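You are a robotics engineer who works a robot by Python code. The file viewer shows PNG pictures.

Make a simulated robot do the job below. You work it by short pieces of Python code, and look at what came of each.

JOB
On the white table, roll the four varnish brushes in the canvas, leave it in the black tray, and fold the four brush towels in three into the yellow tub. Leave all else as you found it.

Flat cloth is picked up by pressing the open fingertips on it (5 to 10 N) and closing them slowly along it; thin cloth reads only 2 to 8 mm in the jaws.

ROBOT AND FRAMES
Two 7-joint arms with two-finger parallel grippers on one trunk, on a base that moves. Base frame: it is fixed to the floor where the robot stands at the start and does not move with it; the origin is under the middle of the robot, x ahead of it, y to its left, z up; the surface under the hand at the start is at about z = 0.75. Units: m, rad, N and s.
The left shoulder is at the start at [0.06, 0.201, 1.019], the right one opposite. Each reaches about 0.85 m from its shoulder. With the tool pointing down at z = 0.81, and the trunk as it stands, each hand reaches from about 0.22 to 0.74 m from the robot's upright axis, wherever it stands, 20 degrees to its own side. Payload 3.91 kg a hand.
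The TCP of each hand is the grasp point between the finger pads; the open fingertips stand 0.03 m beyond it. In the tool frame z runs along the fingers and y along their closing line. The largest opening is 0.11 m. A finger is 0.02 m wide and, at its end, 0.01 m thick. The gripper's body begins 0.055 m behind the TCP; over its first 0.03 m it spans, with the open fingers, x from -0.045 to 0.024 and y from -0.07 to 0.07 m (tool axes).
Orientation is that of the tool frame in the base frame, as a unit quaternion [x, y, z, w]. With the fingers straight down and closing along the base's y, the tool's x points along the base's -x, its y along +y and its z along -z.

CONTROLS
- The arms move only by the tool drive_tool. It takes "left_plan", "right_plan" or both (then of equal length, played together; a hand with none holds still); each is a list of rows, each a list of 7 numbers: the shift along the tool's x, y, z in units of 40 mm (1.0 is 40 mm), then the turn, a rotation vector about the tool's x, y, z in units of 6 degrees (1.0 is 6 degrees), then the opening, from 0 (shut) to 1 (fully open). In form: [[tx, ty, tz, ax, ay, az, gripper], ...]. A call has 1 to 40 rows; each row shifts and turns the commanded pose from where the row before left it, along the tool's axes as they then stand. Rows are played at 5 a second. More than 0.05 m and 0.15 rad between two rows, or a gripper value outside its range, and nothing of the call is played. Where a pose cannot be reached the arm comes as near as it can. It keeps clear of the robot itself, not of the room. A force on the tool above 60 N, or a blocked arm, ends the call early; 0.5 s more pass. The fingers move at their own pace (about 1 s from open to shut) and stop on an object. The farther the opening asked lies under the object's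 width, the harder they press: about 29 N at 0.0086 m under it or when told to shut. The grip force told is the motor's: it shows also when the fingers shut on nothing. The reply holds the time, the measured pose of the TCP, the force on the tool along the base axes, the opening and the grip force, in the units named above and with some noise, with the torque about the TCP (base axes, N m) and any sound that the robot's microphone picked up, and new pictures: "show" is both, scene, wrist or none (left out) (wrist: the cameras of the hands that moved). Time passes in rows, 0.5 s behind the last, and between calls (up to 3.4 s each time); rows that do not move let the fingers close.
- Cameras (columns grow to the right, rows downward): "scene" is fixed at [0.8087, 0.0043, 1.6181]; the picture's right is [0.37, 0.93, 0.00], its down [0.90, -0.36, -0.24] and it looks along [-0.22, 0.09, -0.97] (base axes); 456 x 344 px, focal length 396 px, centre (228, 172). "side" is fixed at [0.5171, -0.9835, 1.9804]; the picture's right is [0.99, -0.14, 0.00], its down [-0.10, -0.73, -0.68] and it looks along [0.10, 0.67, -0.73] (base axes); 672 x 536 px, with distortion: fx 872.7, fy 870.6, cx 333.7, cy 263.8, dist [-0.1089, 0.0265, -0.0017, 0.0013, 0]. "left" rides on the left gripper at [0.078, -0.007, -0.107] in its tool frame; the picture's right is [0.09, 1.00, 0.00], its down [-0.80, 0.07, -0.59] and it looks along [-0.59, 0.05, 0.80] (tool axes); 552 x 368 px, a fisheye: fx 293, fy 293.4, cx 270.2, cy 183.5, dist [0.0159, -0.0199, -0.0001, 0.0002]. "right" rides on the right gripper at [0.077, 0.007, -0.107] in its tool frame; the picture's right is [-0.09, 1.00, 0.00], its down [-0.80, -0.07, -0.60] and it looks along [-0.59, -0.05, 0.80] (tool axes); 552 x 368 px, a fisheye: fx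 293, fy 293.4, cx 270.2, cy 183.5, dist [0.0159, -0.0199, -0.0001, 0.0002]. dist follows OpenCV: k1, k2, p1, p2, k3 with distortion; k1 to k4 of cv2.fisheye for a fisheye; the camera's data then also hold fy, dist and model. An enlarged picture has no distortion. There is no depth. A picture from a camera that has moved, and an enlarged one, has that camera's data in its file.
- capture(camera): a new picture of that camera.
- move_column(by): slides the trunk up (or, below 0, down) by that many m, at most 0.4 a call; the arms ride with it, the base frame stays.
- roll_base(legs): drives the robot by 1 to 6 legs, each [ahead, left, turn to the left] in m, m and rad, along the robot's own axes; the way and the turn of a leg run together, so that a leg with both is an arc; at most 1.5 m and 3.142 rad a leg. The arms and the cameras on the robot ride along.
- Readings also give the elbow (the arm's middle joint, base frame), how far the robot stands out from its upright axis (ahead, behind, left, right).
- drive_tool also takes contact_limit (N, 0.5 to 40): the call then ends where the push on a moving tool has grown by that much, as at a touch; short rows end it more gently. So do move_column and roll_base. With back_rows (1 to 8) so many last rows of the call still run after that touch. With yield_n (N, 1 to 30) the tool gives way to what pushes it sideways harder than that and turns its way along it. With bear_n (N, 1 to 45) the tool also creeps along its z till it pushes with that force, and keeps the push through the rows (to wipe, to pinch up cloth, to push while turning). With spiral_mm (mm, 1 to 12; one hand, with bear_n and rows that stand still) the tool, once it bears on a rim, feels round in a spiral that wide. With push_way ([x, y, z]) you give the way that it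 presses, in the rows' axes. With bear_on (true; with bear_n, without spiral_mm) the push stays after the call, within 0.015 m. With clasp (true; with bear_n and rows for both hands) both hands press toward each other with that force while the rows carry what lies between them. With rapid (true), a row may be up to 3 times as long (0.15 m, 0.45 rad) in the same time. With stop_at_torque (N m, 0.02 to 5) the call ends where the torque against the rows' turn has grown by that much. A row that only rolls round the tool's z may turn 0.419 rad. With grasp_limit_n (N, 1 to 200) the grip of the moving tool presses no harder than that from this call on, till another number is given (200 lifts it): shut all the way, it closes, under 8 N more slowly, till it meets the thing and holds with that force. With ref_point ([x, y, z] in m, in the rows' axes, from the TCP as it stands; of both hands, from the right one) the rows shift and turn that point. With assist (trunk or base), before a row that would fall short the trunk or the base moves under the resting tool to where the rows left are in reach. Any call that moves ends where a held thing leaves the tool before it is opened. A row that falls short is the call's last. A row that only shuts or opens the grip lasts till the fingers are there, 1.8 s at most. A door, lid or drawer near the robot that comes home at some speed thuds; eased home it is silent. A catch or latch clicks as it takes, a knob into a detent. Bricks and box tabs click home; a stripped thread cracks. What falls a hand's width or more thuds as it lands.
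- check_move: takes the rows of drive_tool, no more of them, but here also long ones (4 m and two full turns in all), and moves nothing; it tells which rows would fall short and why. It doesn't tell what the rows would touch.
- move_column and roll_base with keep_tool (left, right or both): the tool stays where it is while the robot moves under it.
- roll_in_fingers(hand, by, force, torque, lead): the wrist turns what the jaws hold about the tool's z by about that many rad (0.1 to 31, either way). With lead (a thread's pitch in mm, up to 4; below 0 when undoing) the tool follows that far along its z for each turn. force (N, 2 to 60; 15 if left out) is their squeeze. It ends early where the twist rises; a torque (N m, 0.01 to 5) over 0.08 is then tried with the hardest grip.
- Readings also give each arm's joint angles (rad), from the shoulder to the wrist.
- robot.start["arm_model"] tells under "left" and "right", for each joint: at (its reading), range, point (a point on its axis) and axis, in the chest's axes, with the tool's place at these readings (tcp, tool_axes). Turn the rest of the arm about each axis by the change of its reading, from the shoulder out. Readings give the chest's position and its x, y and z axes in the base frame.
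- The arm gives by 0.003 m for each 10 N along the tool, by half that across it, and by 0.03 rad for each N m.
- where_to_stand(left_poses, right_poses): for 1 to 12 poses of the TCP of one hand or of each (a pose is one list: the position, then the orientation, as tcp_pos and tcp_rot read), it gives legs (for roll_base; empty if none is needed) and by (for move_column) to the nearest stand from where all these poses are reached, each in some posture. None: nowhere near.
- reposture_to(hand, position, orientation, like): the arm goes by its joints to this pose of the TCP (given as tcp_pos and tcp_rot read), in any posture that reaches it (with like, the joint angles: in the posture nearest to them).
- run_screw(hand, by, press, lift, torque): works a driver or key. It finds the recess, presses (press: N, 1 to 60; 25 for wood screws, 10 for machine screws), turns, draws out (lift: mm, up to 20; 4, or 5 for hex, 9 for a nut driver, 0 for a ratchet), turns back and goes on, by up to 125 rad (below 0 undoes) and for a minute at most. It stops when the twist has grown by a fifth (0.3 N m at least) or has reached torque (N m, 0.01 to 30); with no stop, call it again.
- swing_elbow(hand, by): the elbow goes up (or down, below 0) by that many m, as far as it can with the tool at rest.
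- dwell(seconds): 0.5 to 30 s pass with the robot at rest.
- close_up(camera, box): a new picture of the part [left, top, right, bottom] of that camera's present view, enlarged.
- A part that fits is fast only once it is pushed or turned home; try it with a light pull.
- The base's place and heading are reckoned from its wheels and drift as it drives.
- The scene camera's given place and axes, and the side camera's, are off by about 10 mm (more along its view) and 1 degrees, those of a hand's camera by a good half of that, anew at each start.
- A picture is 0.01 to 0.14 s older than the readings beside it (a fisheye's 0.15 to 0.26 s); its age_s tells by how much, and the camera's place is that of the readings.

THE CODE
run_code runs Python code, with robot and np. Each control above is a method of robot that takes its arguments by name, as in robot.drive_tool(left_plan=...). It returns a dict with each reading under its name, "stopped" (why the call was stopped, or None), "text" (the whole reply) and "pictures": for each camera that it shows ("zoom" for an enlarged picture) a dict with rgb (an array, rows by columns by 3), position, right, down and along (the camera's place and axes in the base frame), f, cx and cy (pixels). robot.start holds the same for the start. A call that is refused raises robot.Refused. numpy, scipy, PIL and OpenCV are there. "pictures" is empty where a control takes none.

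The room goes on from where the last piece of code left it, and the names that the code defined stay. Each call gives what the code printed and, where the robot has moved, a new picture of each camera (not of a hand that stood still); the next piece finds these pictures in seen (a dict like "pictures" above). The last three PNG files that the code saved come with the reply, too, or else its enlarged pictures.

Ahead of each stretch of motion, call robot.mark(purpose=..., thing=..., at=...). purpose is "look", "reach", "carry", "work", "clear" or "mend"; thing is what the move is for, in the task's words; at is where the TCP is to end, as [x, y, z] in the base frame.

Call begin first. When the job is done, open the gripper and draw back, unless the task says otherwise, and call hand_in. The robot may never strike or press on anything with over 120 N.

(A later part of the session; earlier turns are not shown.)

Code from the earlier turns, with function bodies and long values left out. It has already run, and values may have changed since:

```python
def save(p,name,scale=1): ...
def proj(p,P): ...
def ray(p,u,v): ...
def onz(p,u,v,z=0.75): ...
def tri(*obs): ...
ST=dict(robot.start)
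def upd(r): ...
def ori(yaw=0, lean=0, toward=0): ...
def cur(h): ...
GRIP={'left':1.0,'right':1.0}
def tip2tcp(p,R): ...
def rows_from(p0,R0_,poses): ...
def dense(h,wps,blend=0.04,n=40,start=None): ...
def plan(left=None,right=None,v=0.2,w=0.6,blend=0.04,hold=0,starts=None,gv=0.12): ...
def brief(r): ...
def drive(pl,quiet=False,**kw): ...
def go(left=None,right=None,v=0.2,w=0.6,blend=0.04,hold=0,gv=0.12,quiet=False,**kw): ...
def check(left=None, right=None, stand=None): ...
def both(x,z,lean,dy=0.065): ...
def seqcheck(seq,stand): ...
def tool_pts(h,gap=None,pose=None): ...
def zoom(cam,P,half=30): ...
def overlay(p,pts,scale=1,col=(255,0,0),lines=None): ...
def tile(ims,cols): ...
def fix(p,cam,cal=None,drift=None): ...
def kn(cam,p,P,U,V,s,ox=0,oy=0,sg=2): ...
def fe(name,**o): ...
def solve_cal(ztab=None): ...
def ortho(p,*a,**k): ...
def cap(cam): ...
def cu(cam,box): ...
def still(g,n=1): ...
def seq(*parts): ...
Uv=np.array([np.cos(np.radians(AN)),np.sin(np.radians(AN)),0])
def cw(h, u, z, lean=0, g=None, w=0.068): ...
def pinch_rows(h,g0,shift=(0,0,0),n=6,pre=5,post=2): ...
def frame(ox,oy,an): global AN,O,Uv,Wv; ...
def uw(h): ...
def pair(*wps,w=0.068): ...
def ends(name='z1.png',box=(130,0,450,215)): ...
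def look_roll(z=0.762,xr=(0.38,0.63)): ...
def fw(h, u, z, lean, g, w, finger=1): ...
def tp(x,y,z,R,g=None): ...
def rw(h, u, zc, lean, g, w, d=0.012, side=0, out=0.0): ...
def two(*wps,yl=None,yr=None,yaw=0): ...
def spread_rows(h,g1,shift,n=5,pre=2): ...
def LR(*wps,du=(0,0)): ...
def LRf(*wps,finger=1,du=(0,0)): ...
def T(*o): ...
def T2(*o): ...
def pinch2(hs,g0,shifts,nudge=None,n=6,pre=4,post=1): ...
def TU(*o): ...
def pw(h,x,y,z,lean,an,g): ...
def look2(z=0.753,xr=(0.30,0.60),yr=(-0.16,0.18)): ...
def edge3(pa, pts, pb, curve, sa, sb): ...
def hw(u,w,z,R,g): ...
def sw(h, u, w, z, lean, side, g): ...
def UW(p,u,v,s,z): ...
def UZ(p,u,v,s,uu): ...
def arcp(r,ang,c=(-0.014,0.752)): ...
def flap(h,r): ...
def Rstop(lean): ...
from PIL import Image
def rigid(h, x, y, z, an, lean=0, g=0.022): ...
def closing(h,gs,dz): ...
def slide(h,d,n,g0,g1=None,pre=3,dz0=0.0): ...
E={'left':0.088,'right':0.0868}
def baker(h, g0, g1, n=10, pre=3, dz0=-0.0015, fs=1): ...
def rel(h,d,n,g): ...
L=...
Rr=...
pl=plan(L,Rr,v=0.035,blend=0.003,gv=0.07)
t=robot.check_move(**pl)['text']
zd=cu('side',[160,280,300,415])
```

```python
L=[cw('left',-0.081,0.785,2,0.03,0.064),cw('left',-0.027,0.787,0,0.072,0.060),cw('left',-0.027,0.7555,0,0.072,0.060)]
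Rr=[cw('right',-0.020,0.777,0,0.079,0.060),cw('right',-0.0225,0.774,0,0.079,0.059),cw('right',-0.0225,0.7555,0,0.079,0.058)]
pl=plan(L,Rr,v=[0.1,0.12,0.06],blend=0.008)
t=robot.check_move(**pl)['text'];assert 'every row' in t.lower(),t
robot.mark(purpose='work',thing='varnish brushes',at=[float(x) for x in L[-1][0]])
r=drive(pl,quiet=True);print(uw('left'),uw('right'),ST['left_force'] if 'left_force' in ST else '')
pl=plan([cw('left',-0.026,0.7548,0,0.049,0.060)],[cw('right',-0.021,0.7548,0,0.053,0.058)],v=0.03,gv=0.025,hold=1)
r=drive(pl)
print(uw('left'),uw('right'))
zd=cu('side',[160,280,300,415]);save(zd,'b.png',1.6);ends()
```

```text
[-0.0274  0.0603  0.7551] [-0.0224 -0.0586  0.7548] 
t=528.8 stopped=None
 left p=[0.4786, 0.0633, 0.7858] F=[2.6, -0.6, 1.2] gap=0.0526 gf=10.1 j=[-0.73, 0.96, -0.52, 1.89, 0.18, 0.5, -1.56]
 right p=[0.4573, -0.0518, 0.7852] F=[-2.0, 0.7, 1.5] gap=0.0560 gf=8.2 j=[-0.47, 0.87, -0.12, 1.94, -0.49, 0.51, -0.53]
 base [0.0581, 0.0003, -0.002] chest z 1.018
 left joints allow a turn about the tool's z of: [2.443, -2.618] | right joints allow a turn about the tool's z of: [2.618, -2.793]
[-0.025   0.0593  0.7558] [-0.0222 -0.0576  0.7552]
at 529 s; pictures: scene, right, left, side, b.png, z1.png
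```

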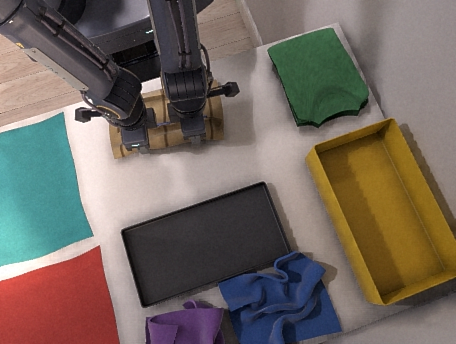

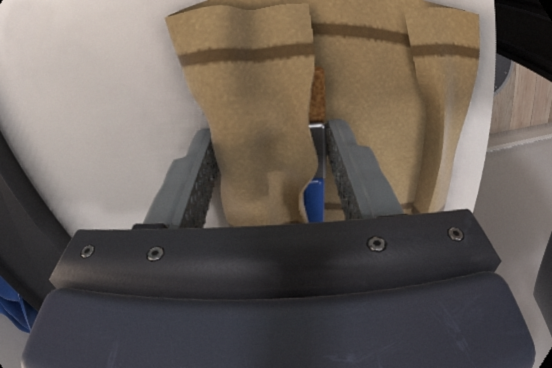

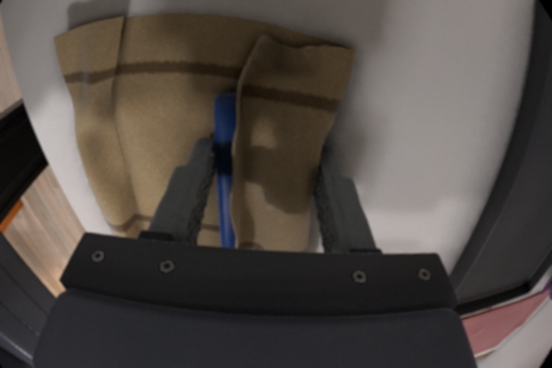

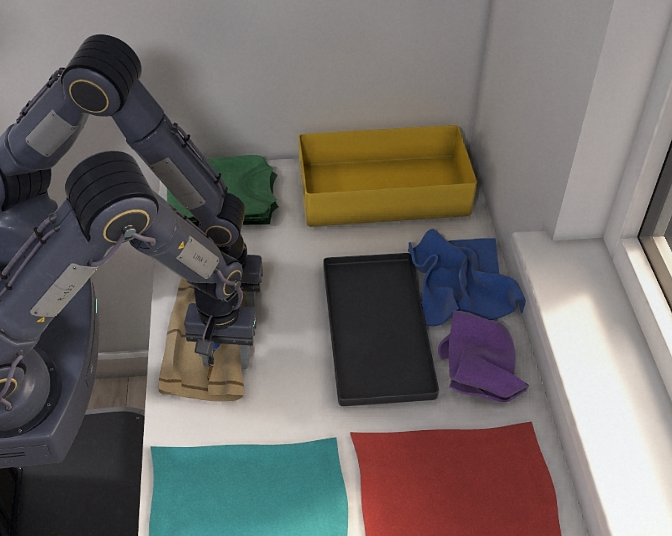

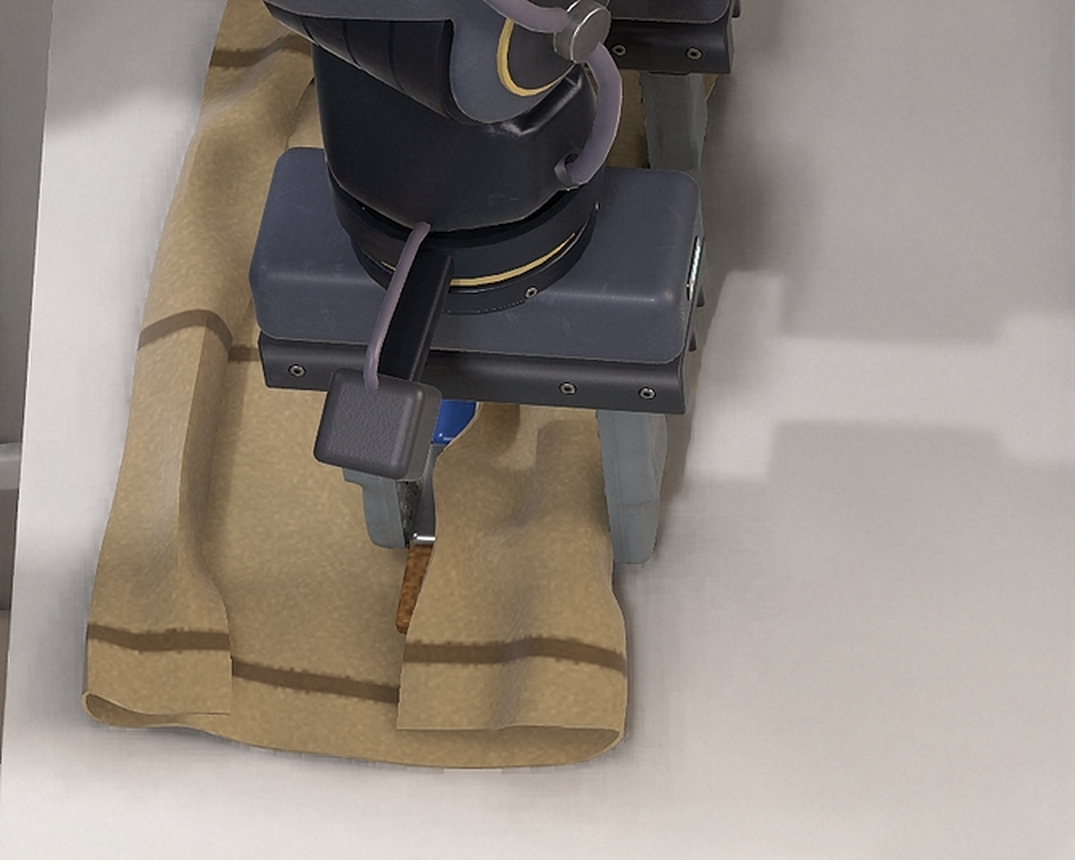

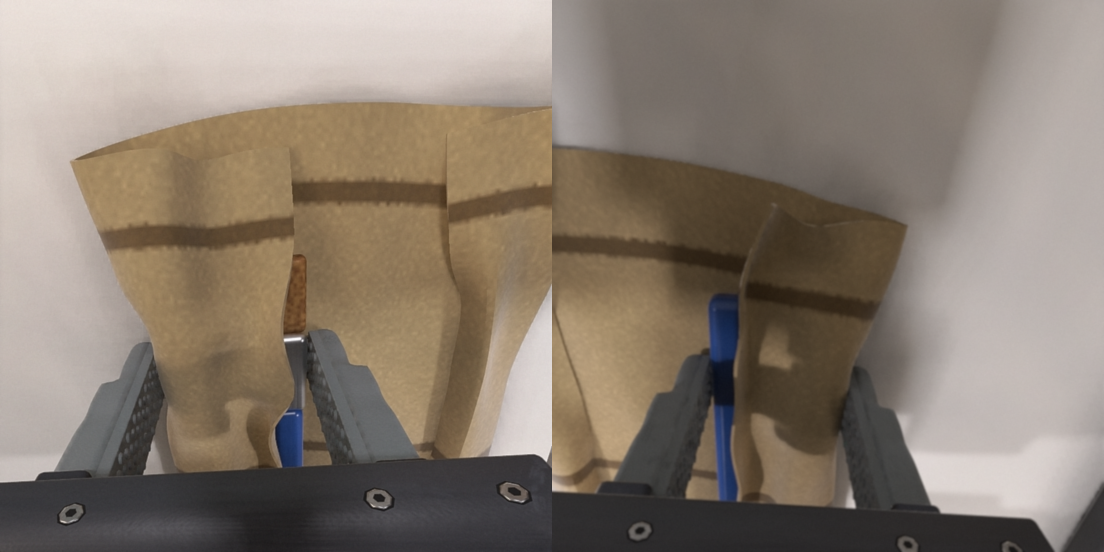

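```python
Z={'left':0.7725,'right':0.7755};G={'left':0.063,'right':0.066};U0={'left':-0.025,'right':-0.022}
wp={h:[cw(h,U0[h],0.756,0,G[h],0.059),cw(h,U0[h],Z[h]+0.002,0,G[h],0.060),cw(h,-0.085,Z[h],0,0.05,0.063),cw(h,-0.124,0.778,0,0.03,0.064)] for h in E}
pl=plan(wp['left'],wp['right'],v=[0.05,0.08,0.08,0.12],blend=0.006,gv=0.06)
pl=seq({h+'_plan':still(G[h],1) for h in E},pl)
for h in E:
    for row in pl[h+'_plan'][1:3]: row[6]=max(row[6],G[h]/0.11)
t=robot.check_move(**pl)['text'];assert 'every row' in t.lower(),t
robot.mark(purpose='reach',thing='canvas',at=[float(x) for x in wp['left'][-1][0]])
r=drive(pl)
print(uw('left'),uw('right'))
zd=cu('side',[140,280,280,415]);save(zd,'b.png',1.6)
look2(0.757,(0.30,0.60),(-0.18,0.18))
```

```text
t=531.7 stopped=None
 left p=[0.3823, 0.0892, 0.8079] F=[0.3, -0.1, -0.2] gap=0.0304 gf=0.1 j=[-0.86, 0.78, -0.56, 2.23, 0.18, 0.36, -1.55]
 right p=[0.3574, -0.0366, 0.8079] F=[0.2, -0.3, 0.0] gap=0.0296 gf=0.0 j=[-0.71, 0.76, -0.16, 2.23, -0.49, 0.4, -0.29]
 base [0.0583, 0.0003, -0.002] chest z 1.018
 left joints allow a turn about the tool's z of: [2.618, -2.793] | right joints allow a turn about the tool's z of: [4.712, -3.316]
[-0.1251  0.0647  0.7779] [-0.123  -0.0635  0.7779]
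at 532 s; pictures: scene, right, left, side, b.png, o1.png, z1.png
```

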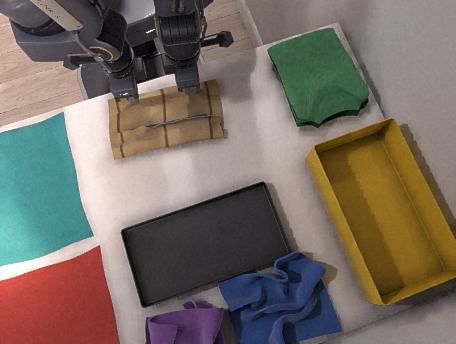

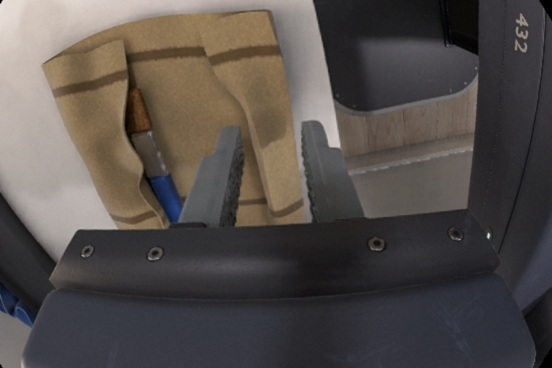

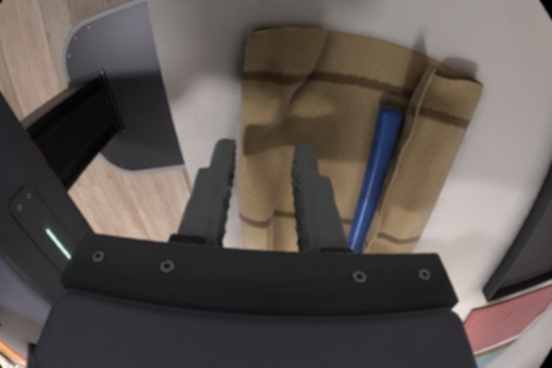

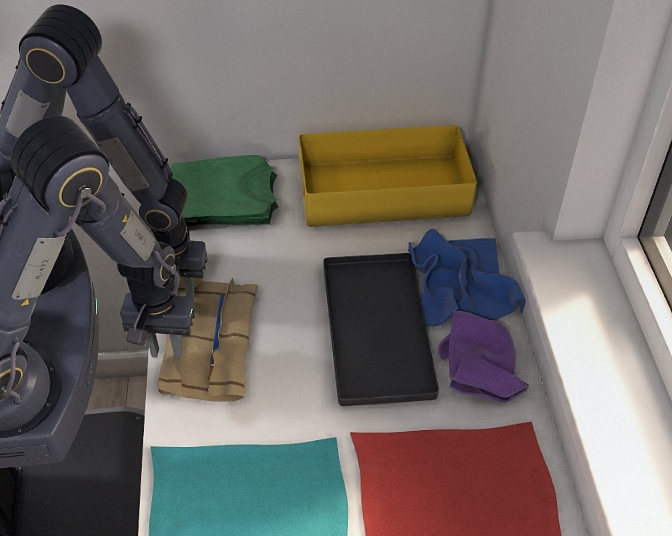

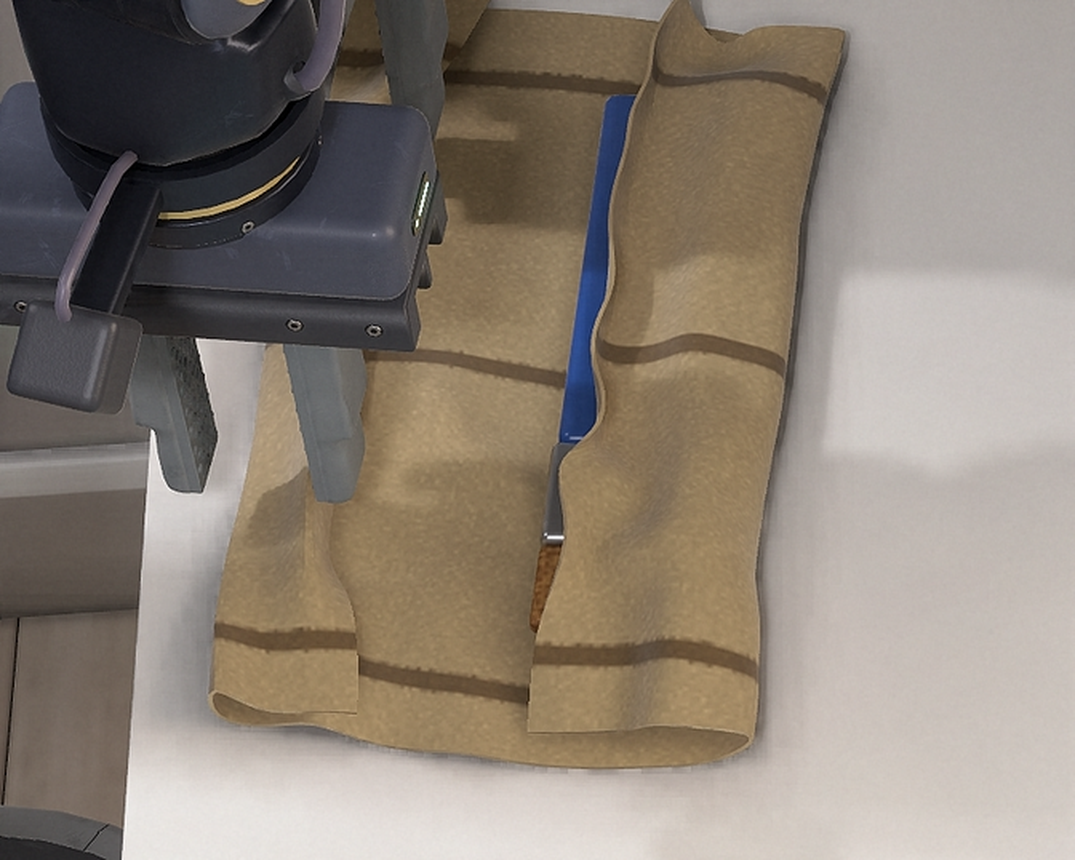

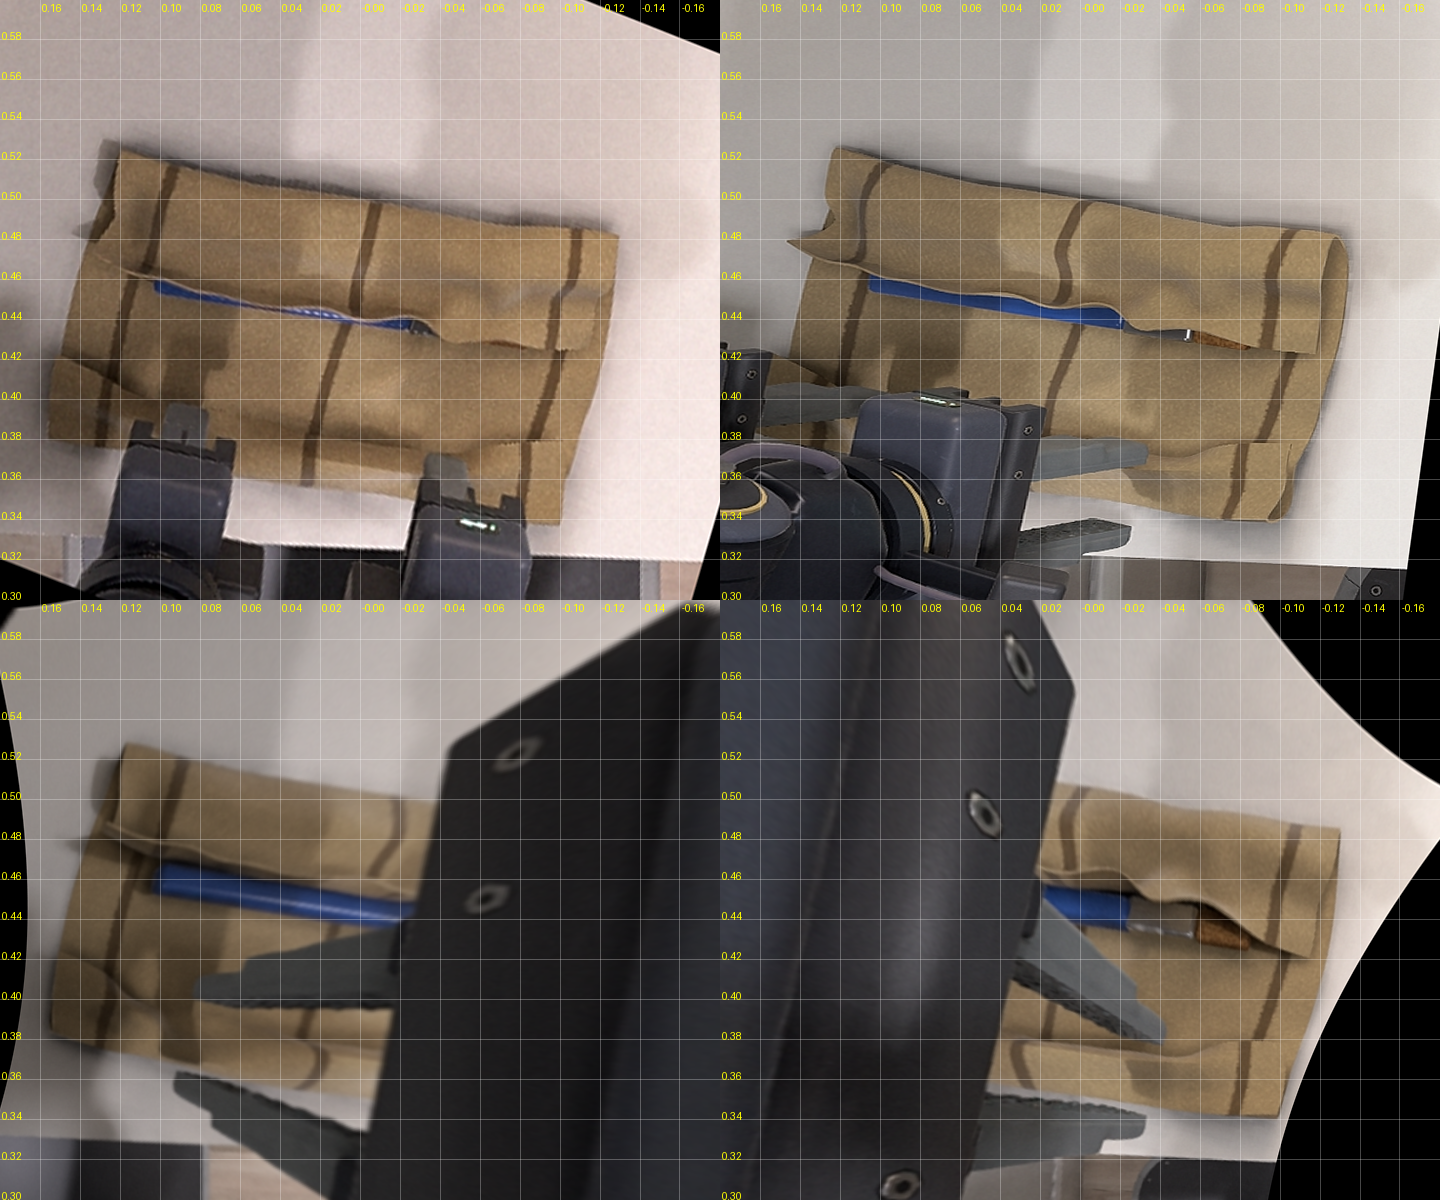

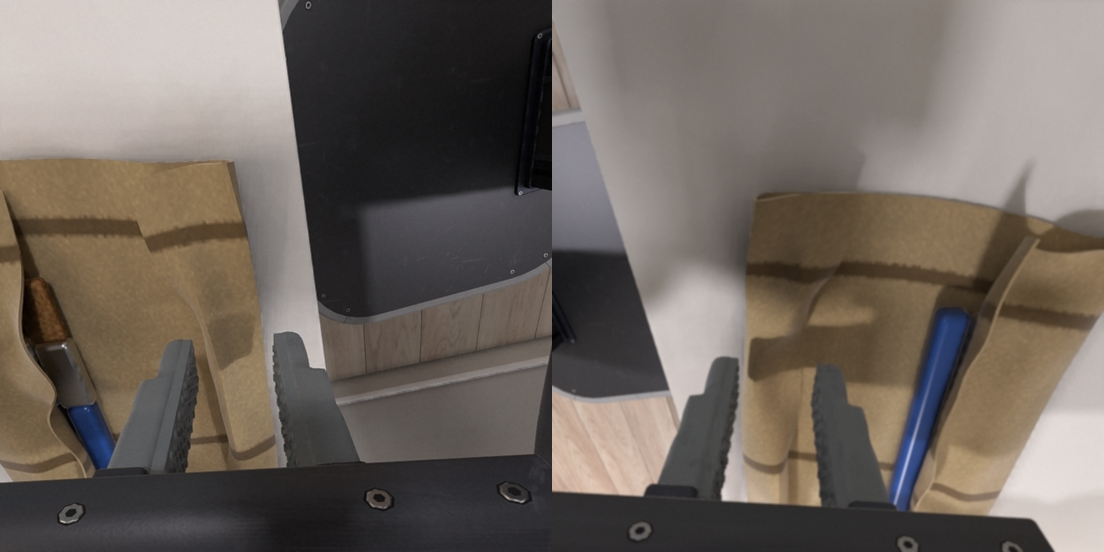

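```python
wp={h:[cw(h,-0.126,0.770,0,0.047,0.064),cw(h,-0.1265,0.7538,0,0.047,0.064)] for h in E}
pl=plan(wp['left'],wp['right'],v=0.06,blend=0.004,gv=0.08)
t=robot.check_move(**pl)['text'];assert 'every row' in t.lower(),t
robot.mark(purpose='reach',thing='canvas',at=[float(x) for x in cw('left',-0.148,0.7538,0,0,0.064)[0]])
r=drive(pl,quiet=True);print(uw('left'),uw('right'))
wp={h:[cw(h,-0.143,0.7538,0,0.014,0.064)] for h in E}
r=drive(plan(wp['left'],wp['right'],v=0.02,gv=0.028))
print(uw('left'),uw('right'))
zd=cu('side',[120,280,260,415]);save(zd,'b.png',1.6);ends()
```

```text
[-0.1263  0.0644  0.7534] [-0.1267 -0.0633  0.7541]
t=534.7 stopped=None
 left p=[0.3652, 0.0918, 0.7845] F=[0.2, 0.6, -0.2] gap=0.0136 gf=0.0 j=[-0.81, 0.84, -0.5, 2.29, 0.2, 0.23, -1.54]
 right p=[0.3382, -0.0328, 0.7834] F=[0.6, -0.2, 0.0] gap=0.0138 gf=0.3 j=[-0.78, 0.85, -0.2, 2.26, -0.5, 0.28, -0.23]
 base [0.0583, 0.0003, -0.002] chest z 1.018
 left joints allow a turn about the tool's z of: [2.793, -2.793] | right joints allow a turn about the tool's z of: [4.887, -3.491]
[-0.1421  0.0637  0.7545] [-0.1427 -0.0639  0.7534]
at 535 s; pictures: scene, right, left, side, b.png, z1.png
```

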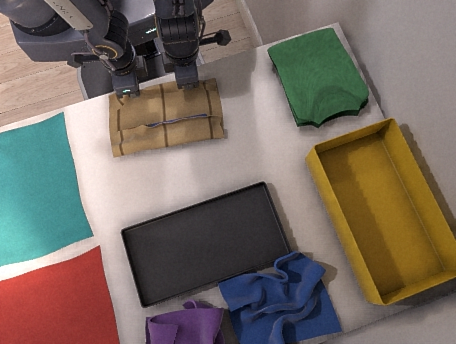

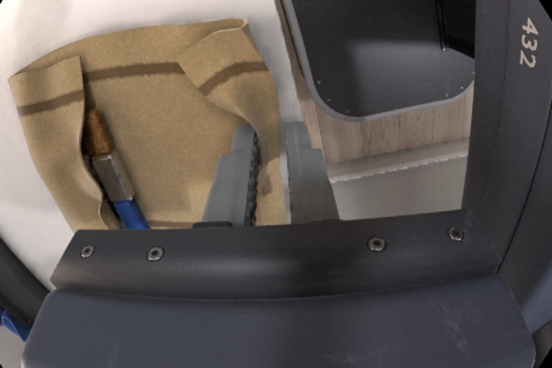

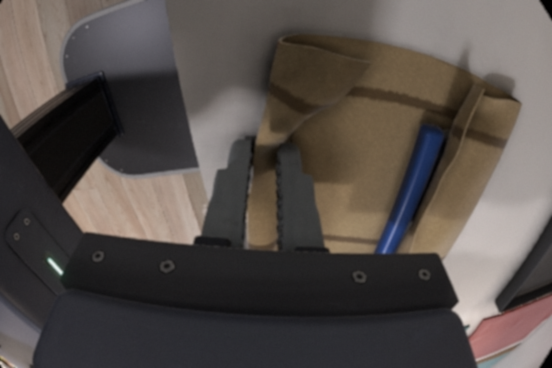

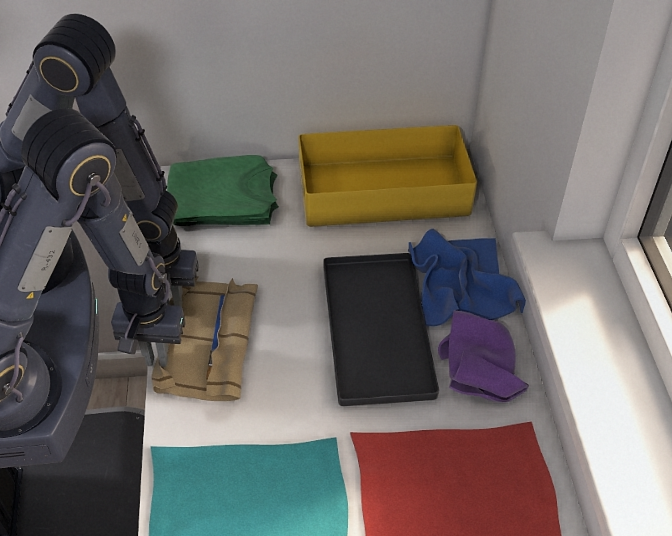

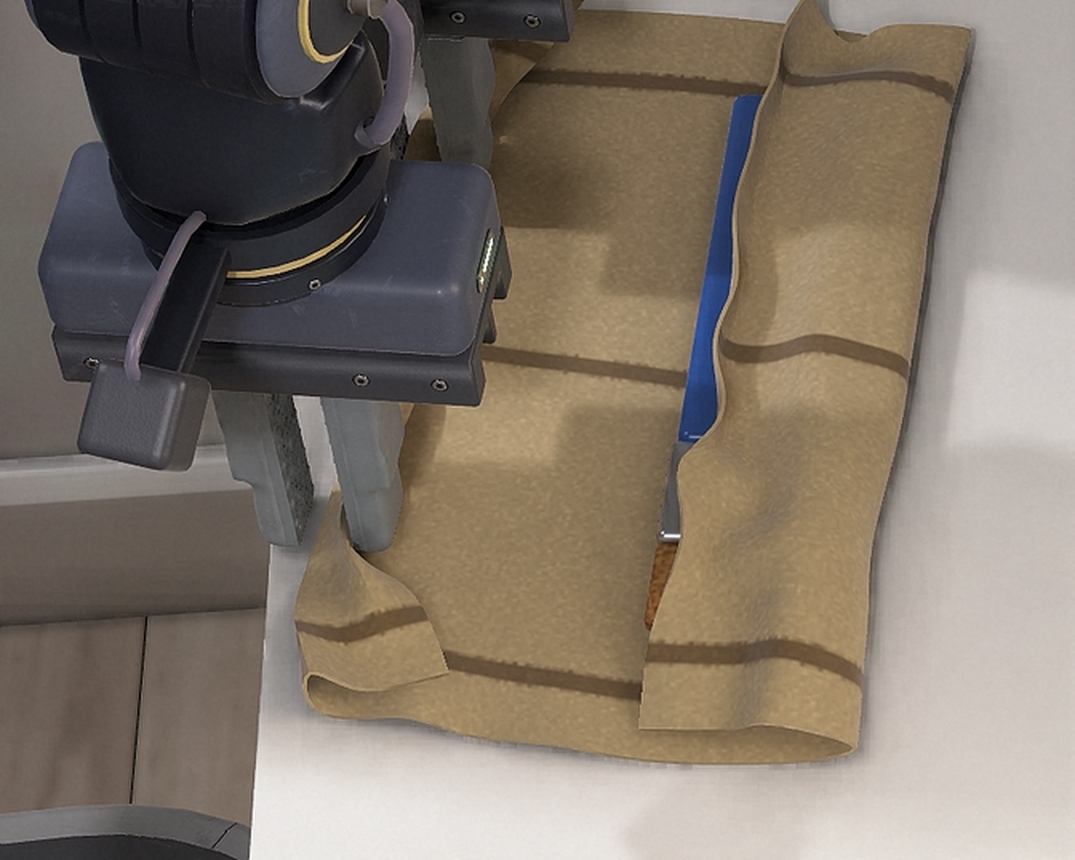

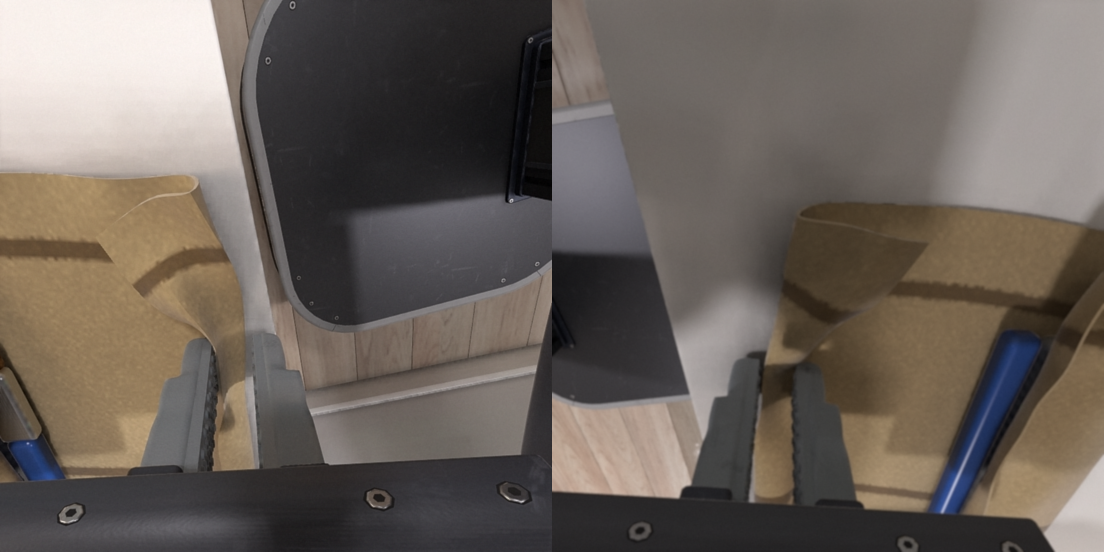

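```python
a=cu('right',[220,85,330,200]);b=cu('left',[215,100,325,215])
tile([Image.fromarray(a['rgb']),Image.fromarray(b['rgb'])],2).resize((1500,750)).save('c.png')
zs=cu('scene',[105,75,225,135]);save(zs,'a.png',2)
```

```text
at 535 s; pictures: c.png, a.png
```

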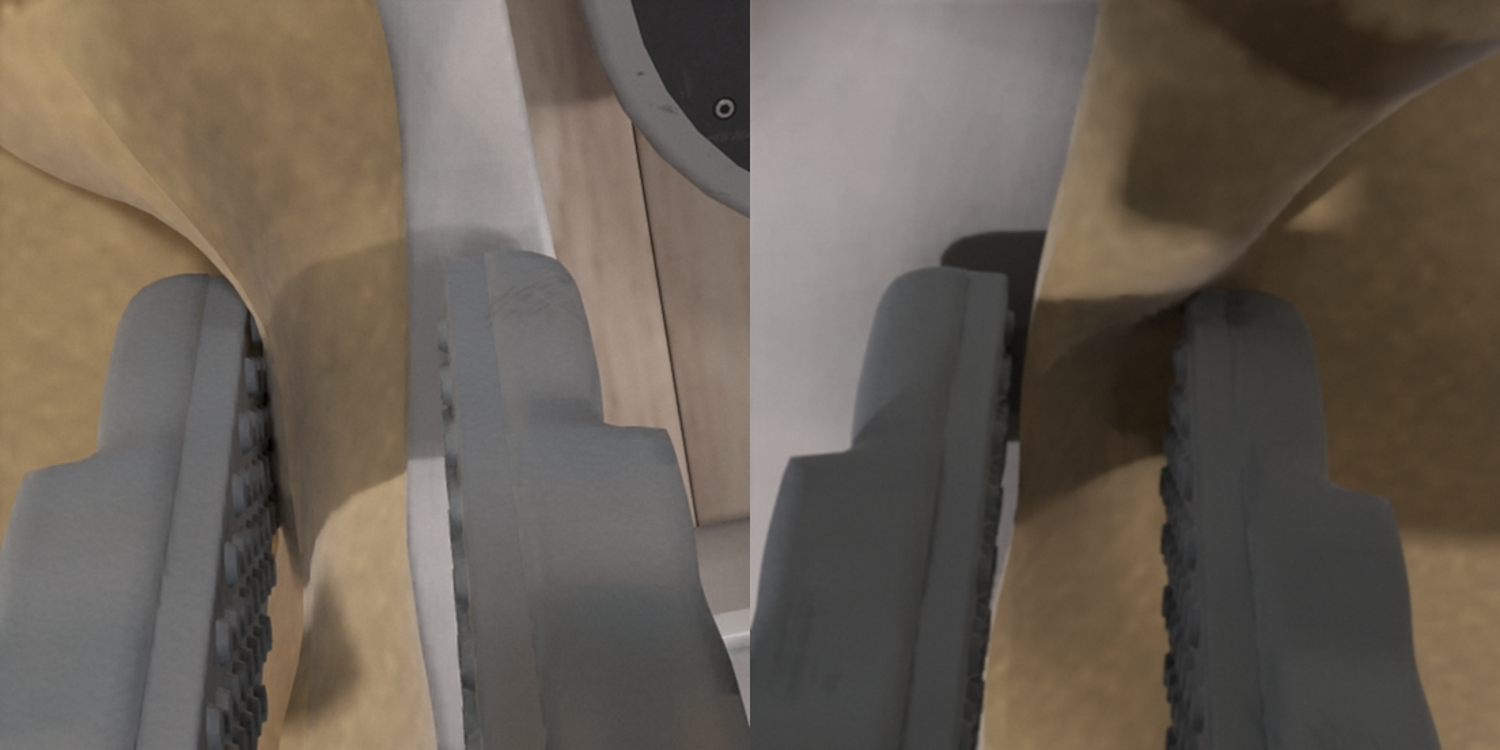

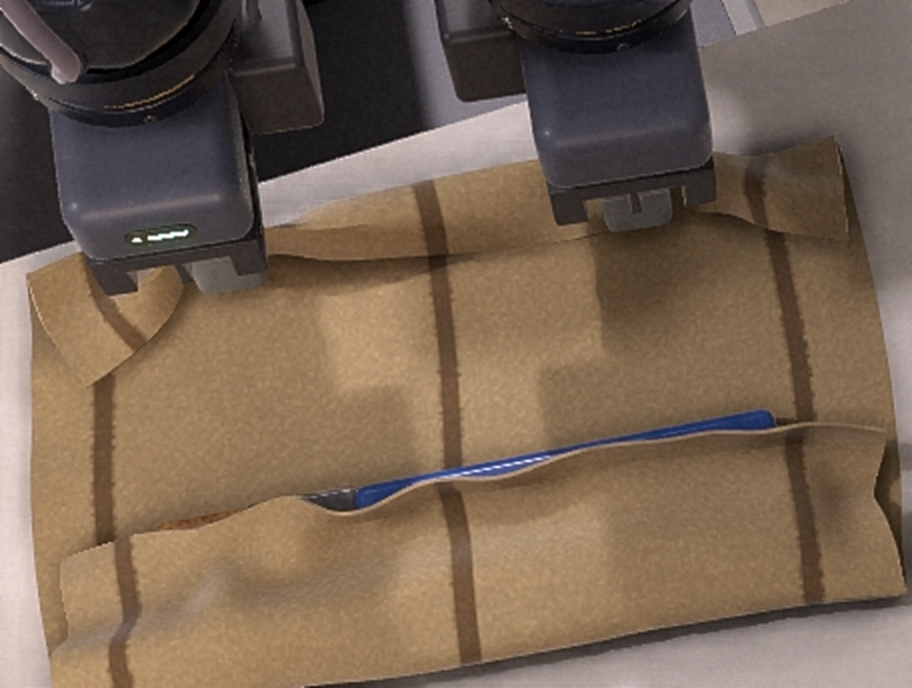

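```python
wp={'left':[cw('left',-0.148,0.7532,0,0.0,0.064)],'right':[cw('right',-0.147,0.7532,0,0.0,0.064)]}
pl=plan(wp['left'],wp['right'],v=0.02,gv=0.025,hold=2)
robot.mark(purpose='work',thing='canvas',at=[float(x) for x in cw('left',0.02,0.76,0,0,0.064)[0]])
r=drive(pl)
path=[(-0.135,0.782),(-0.105,0.812),(-0.07,0.828)]
wp={h:[cw(h,u,z,0,0.0,0.064) for u,z in path] for h in E}
pl=plan(wp['left'],wp['right'],v=0.1,blend=0.02)
t=robot.check_move(**pl)['text'];assert 'every row' in t.lower(),t
if min(ST['left_gap'] if 'left_gap' in ST else 1,1)>0: pass
print([k for k in ST.keys()])
ends()
```

```text
t=541.2 stopped=None
 left p=[0.3592, 0.0935, 0.7836] F=[-0.3, 0.0, 1.5] gap=0.0024 gf=11.4 j=[-0.81, 0.84, -0.49, 2.31, 0.2, 0.21, -1.54]
 right p=[0.3336, -0.0326, 0.7835] F=[0.3, 0.4, 0.3] gap=0.0028 gf=3.6 j=[-0.8, 0.85, -0.21, 2.28, -0.5, 0.26, -0.22]
 base [0.0583, 0.0003, -0.002] chest z 1.018
 left joints allow a turn about the tool's z of: [2.793, -2.618] | right joints allow a turn about the tool's z of: [2.793, -2.967]
['stopped', 'text', 'time_s', 'left_tcp_pos', 'left_tcp_rot', 'left_contact_force', 'left_ft_torque', 'left_finger_gap', 'left_finger_force', 'left_joint angles', 'left_elbow', 'right_tcp_pos', 'right_tcp_rot', 'right_contact_force', 'right_ft_torque', 'right_finger_gap', 'right_finger_force', 'right_joint angles', 'right_elbow', 'trunk travel left (down, up)', 'robot x, y, heading', 'stands out', 'chest position', 'chest axes', 'pictures', 'arm_model', "right joints allow a turn about the tool's z of", 'stopped in row 11 (right hand)', 'left_mean force', 'right_mean force', 'stopped in row 5 (right hand)', "left joints allow a turn about the tool's z of", 'stopped in row 16 (right hand)', 'stopped in row 6 (right hand)', 'stopped in row 5 (left hand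)', 'stopped in row 7 (left hand)', 'stopped in row 8 (left hand)']
at 541 s; pictures: scene, right, left, side, z1.png
```

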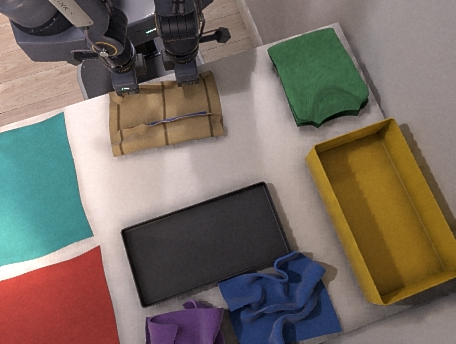

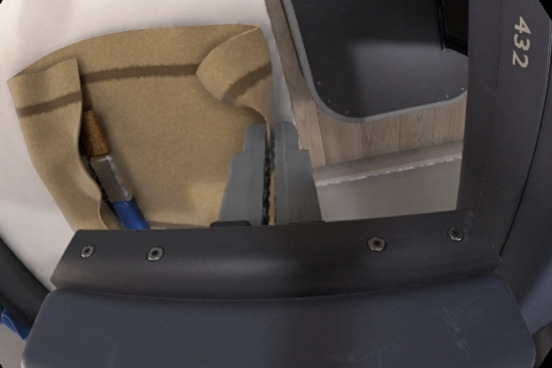

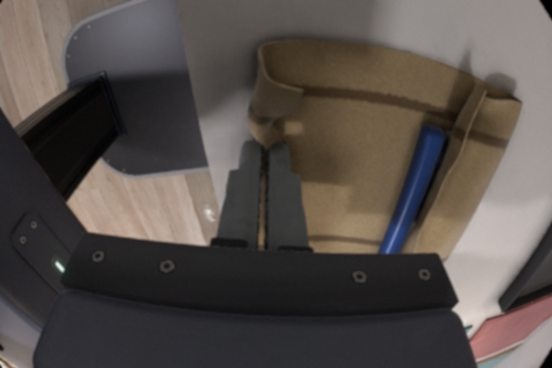

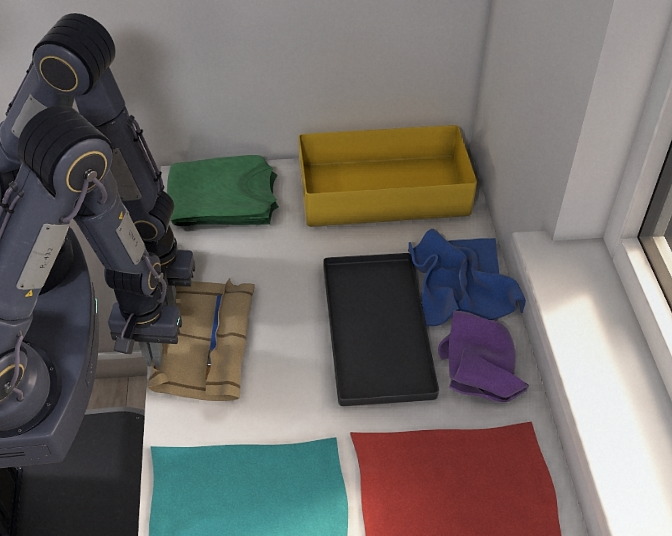

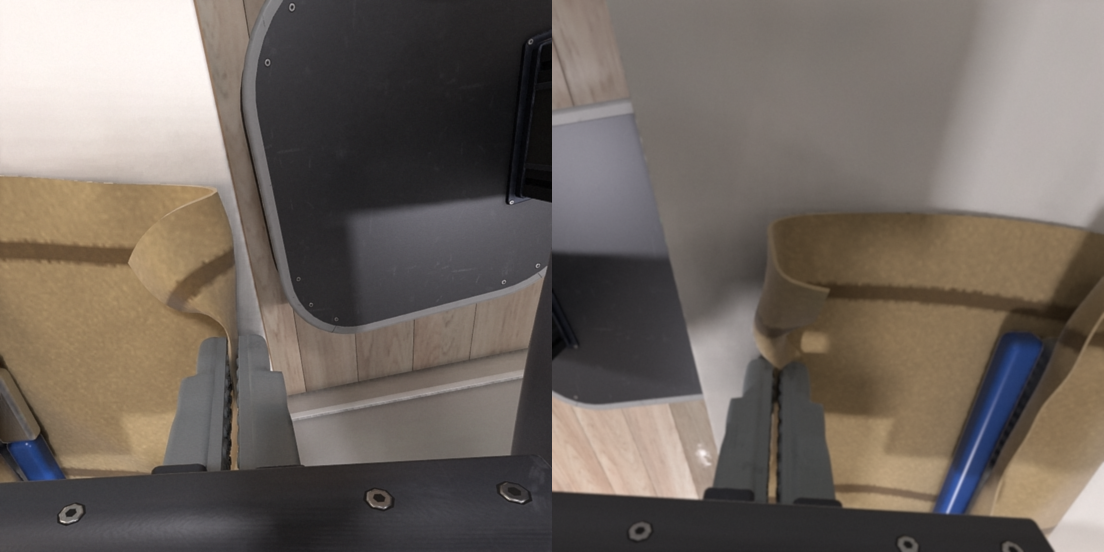

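```python
GRIP.update(left=0,right=0)
path=[(-0.135,0.782),(-0.105,0.813),(-0.065,0.826),(-0.025,0.818),(0.002,0.797),(0.011,0.778)]
wp={h:[cw(h,u,z,0,0.0,0.064) for u,z in path] for h in E}
pl=plan(wp['left'],wp['right'],v=0.1,blend=0.02)
t=robot.check_move(**pl)['text'];assert 'every row' in t.lower(),t
r=drive(pl)
print(uw('left'),uw('right'))
zd=cu('side',[170,280,310,415]);save(zd,'b.png',1.6);zs=cu('scene',[100,75,240,200]);save(zs,'a.png',1.6);ends()
```

```text
t=544.0 stopped=None
 left p=[0.5143, 0.0601, 0.8075] F=[0.1, 0.3, 0.1] gap=0.0024 gf=11.1 j=[-0.72, 0.96, -0.55, 1.75, 0.18, 0.64, -1.59]
 right p=[0.4887, -0.0649, 0.8073] F=[0.3, -0.1, 0.1] gap=0.0028 gf=3.6 j=[-0.41, 0.83, -0.1, 1.85, -0.46, 0.63, -0.62]
 base [0.0583, 0.0003, -0.002] chest z 1.018
 left joints allow a turn about the tool's z of: [2.269, -2.793] | right joints allow a turn about the tool's z of: [2.793, -2.793]
[0.0103 0.0636 0.7775] [ 0.0113 -0.064   0.7773]
at 544 s; pictures: scene, right, left, side, b.png, a.png, z1.png
```

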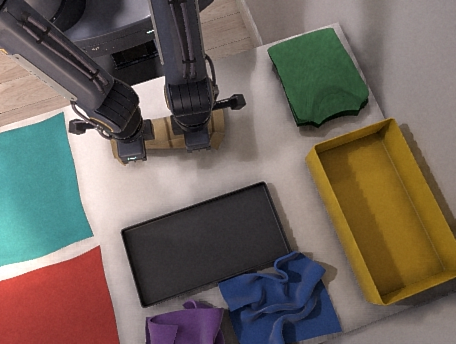

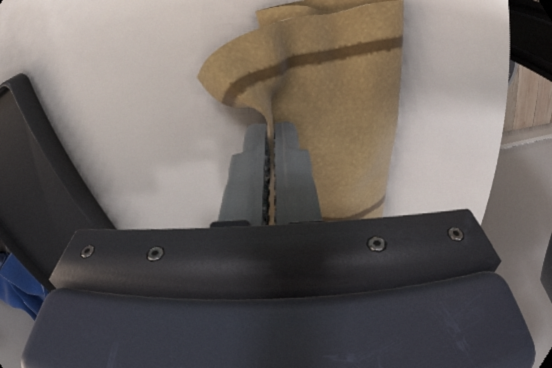

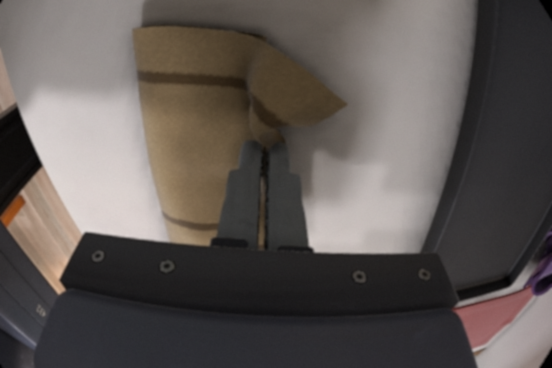

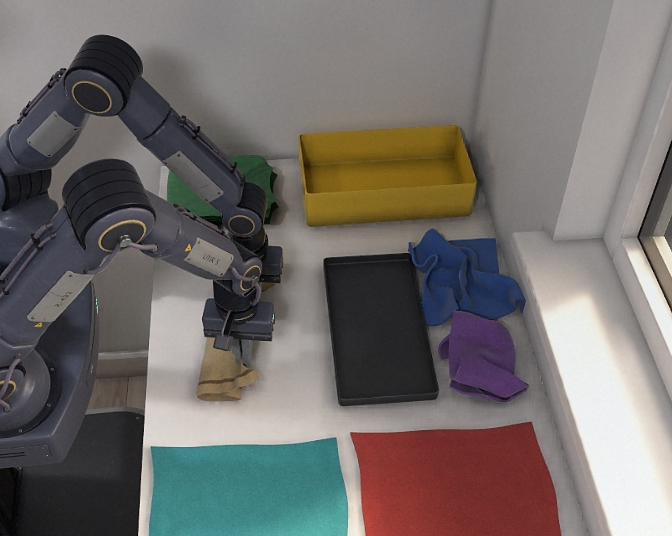

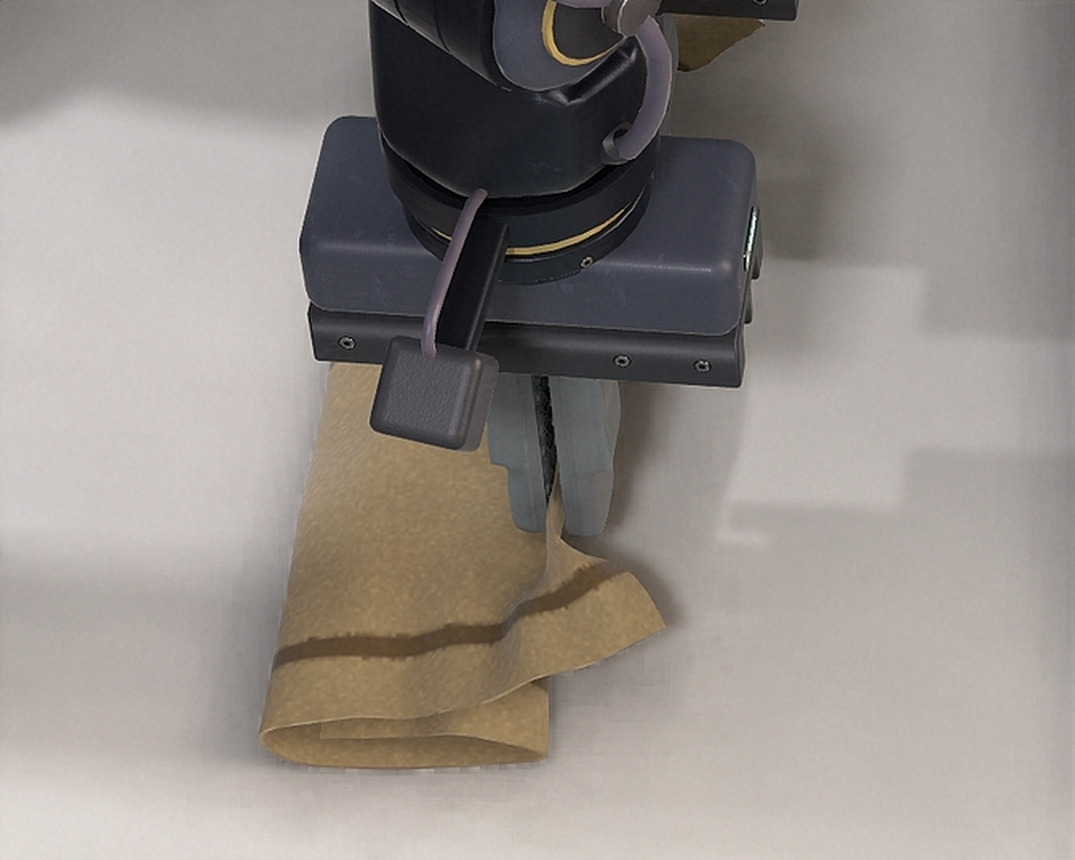

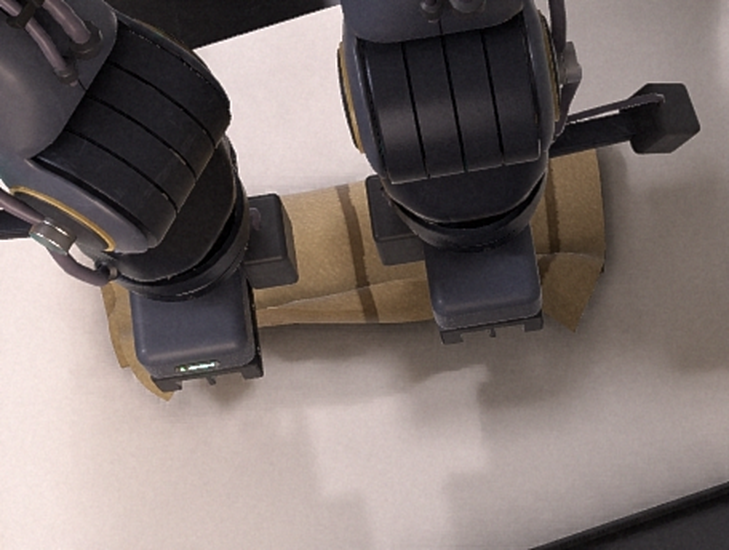

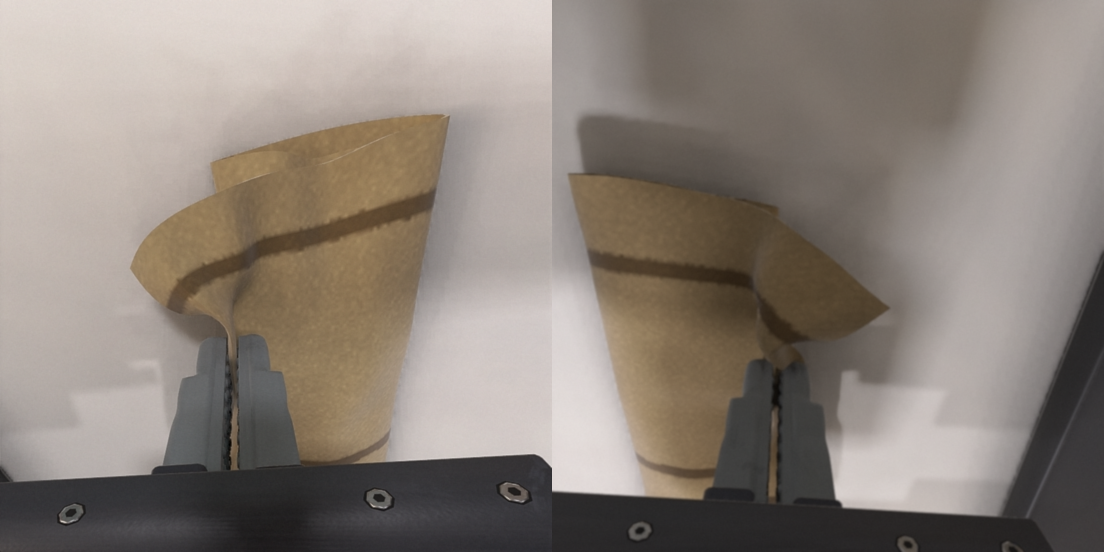

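```python
UL={'left':0.019,'right':0.024}
wp={h:[cw(h,UL[h]-0.002,0.768,0,0.0,0.064),cw(h,UL[h],0.756,0,0.0,0.064)] for h in E}
pl=plan(wp['left'],wp['right'],v=0.05,blend=0.008)
robot.mark(purpose='work',thing='canvas',at=[float(x) for x in wp['left'][-1][0]])
r=drive(pl,quiet=True);print(uw('left'),uw('right'))
wp={h:[cw(h,UL[h]+0.016,0.756,0,0.032,0.064),cw(h,UL[h]+0.030,0.7555,0,0.036,0.064),cw(h,UL[h]+0.040,0.765,0,0.036,0.064),cw(h,UL[h]+0.03,0.80,0,0.06,0.062)] for h in E}
pl=plan(wp['left'],wp['right'],v=[0.04,0.04,0.06,0.1],blend=0.004,gv=0.05)
t=robot.check_move(**pl)['text'];assert 'every row' in t.lower(),t
robot.mark(purpose='clear',thing='canvas',at=[float(x) for x in wp['left'][-1][0]])
r=drive(pl)
print(uw('left'),uw('right'))
zd=cu('side',[170,280,310,415]);save(zd,'b.png',1.6);look2(0.76,(0.36,0.62),(-0.18,0.18))
```

```text
[0.0192 0.064  0.7566] [ 0.0245 -0.0643  0.7568]
t=547.8 stopped=None
 left p=[0.552, 0.0502, 0.8293] F=[0.4, 0.1, -0.3] gap=0.0602 gf=0.0 j=[-0.7, 0.98, -0.56, 1.59, 0.18, 0.78, -1.58]
 right p=[0.5308, -0.0719, 0.8295] F=[0.3, -0.1, 0.0] gap=0.0596 gf=0.1 j=[-0.34, 0.83, -0.05, 1.7, -0.43, 0.77, -0.72]
 base [0.0583, 0.0003, -0.002] chest z 1.018
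 left joints allow a turn about the tool's z of: [2.269, -2.793] | right joints allow a turn about the tool's z of: [2.618, -2.618]
[0.0492 0.0617 0.7993] [ 0.0537 -0.0621  0.7995]
at 548 s; pictures: scene, right, left, side, b.png, o1.png, z1.png
```

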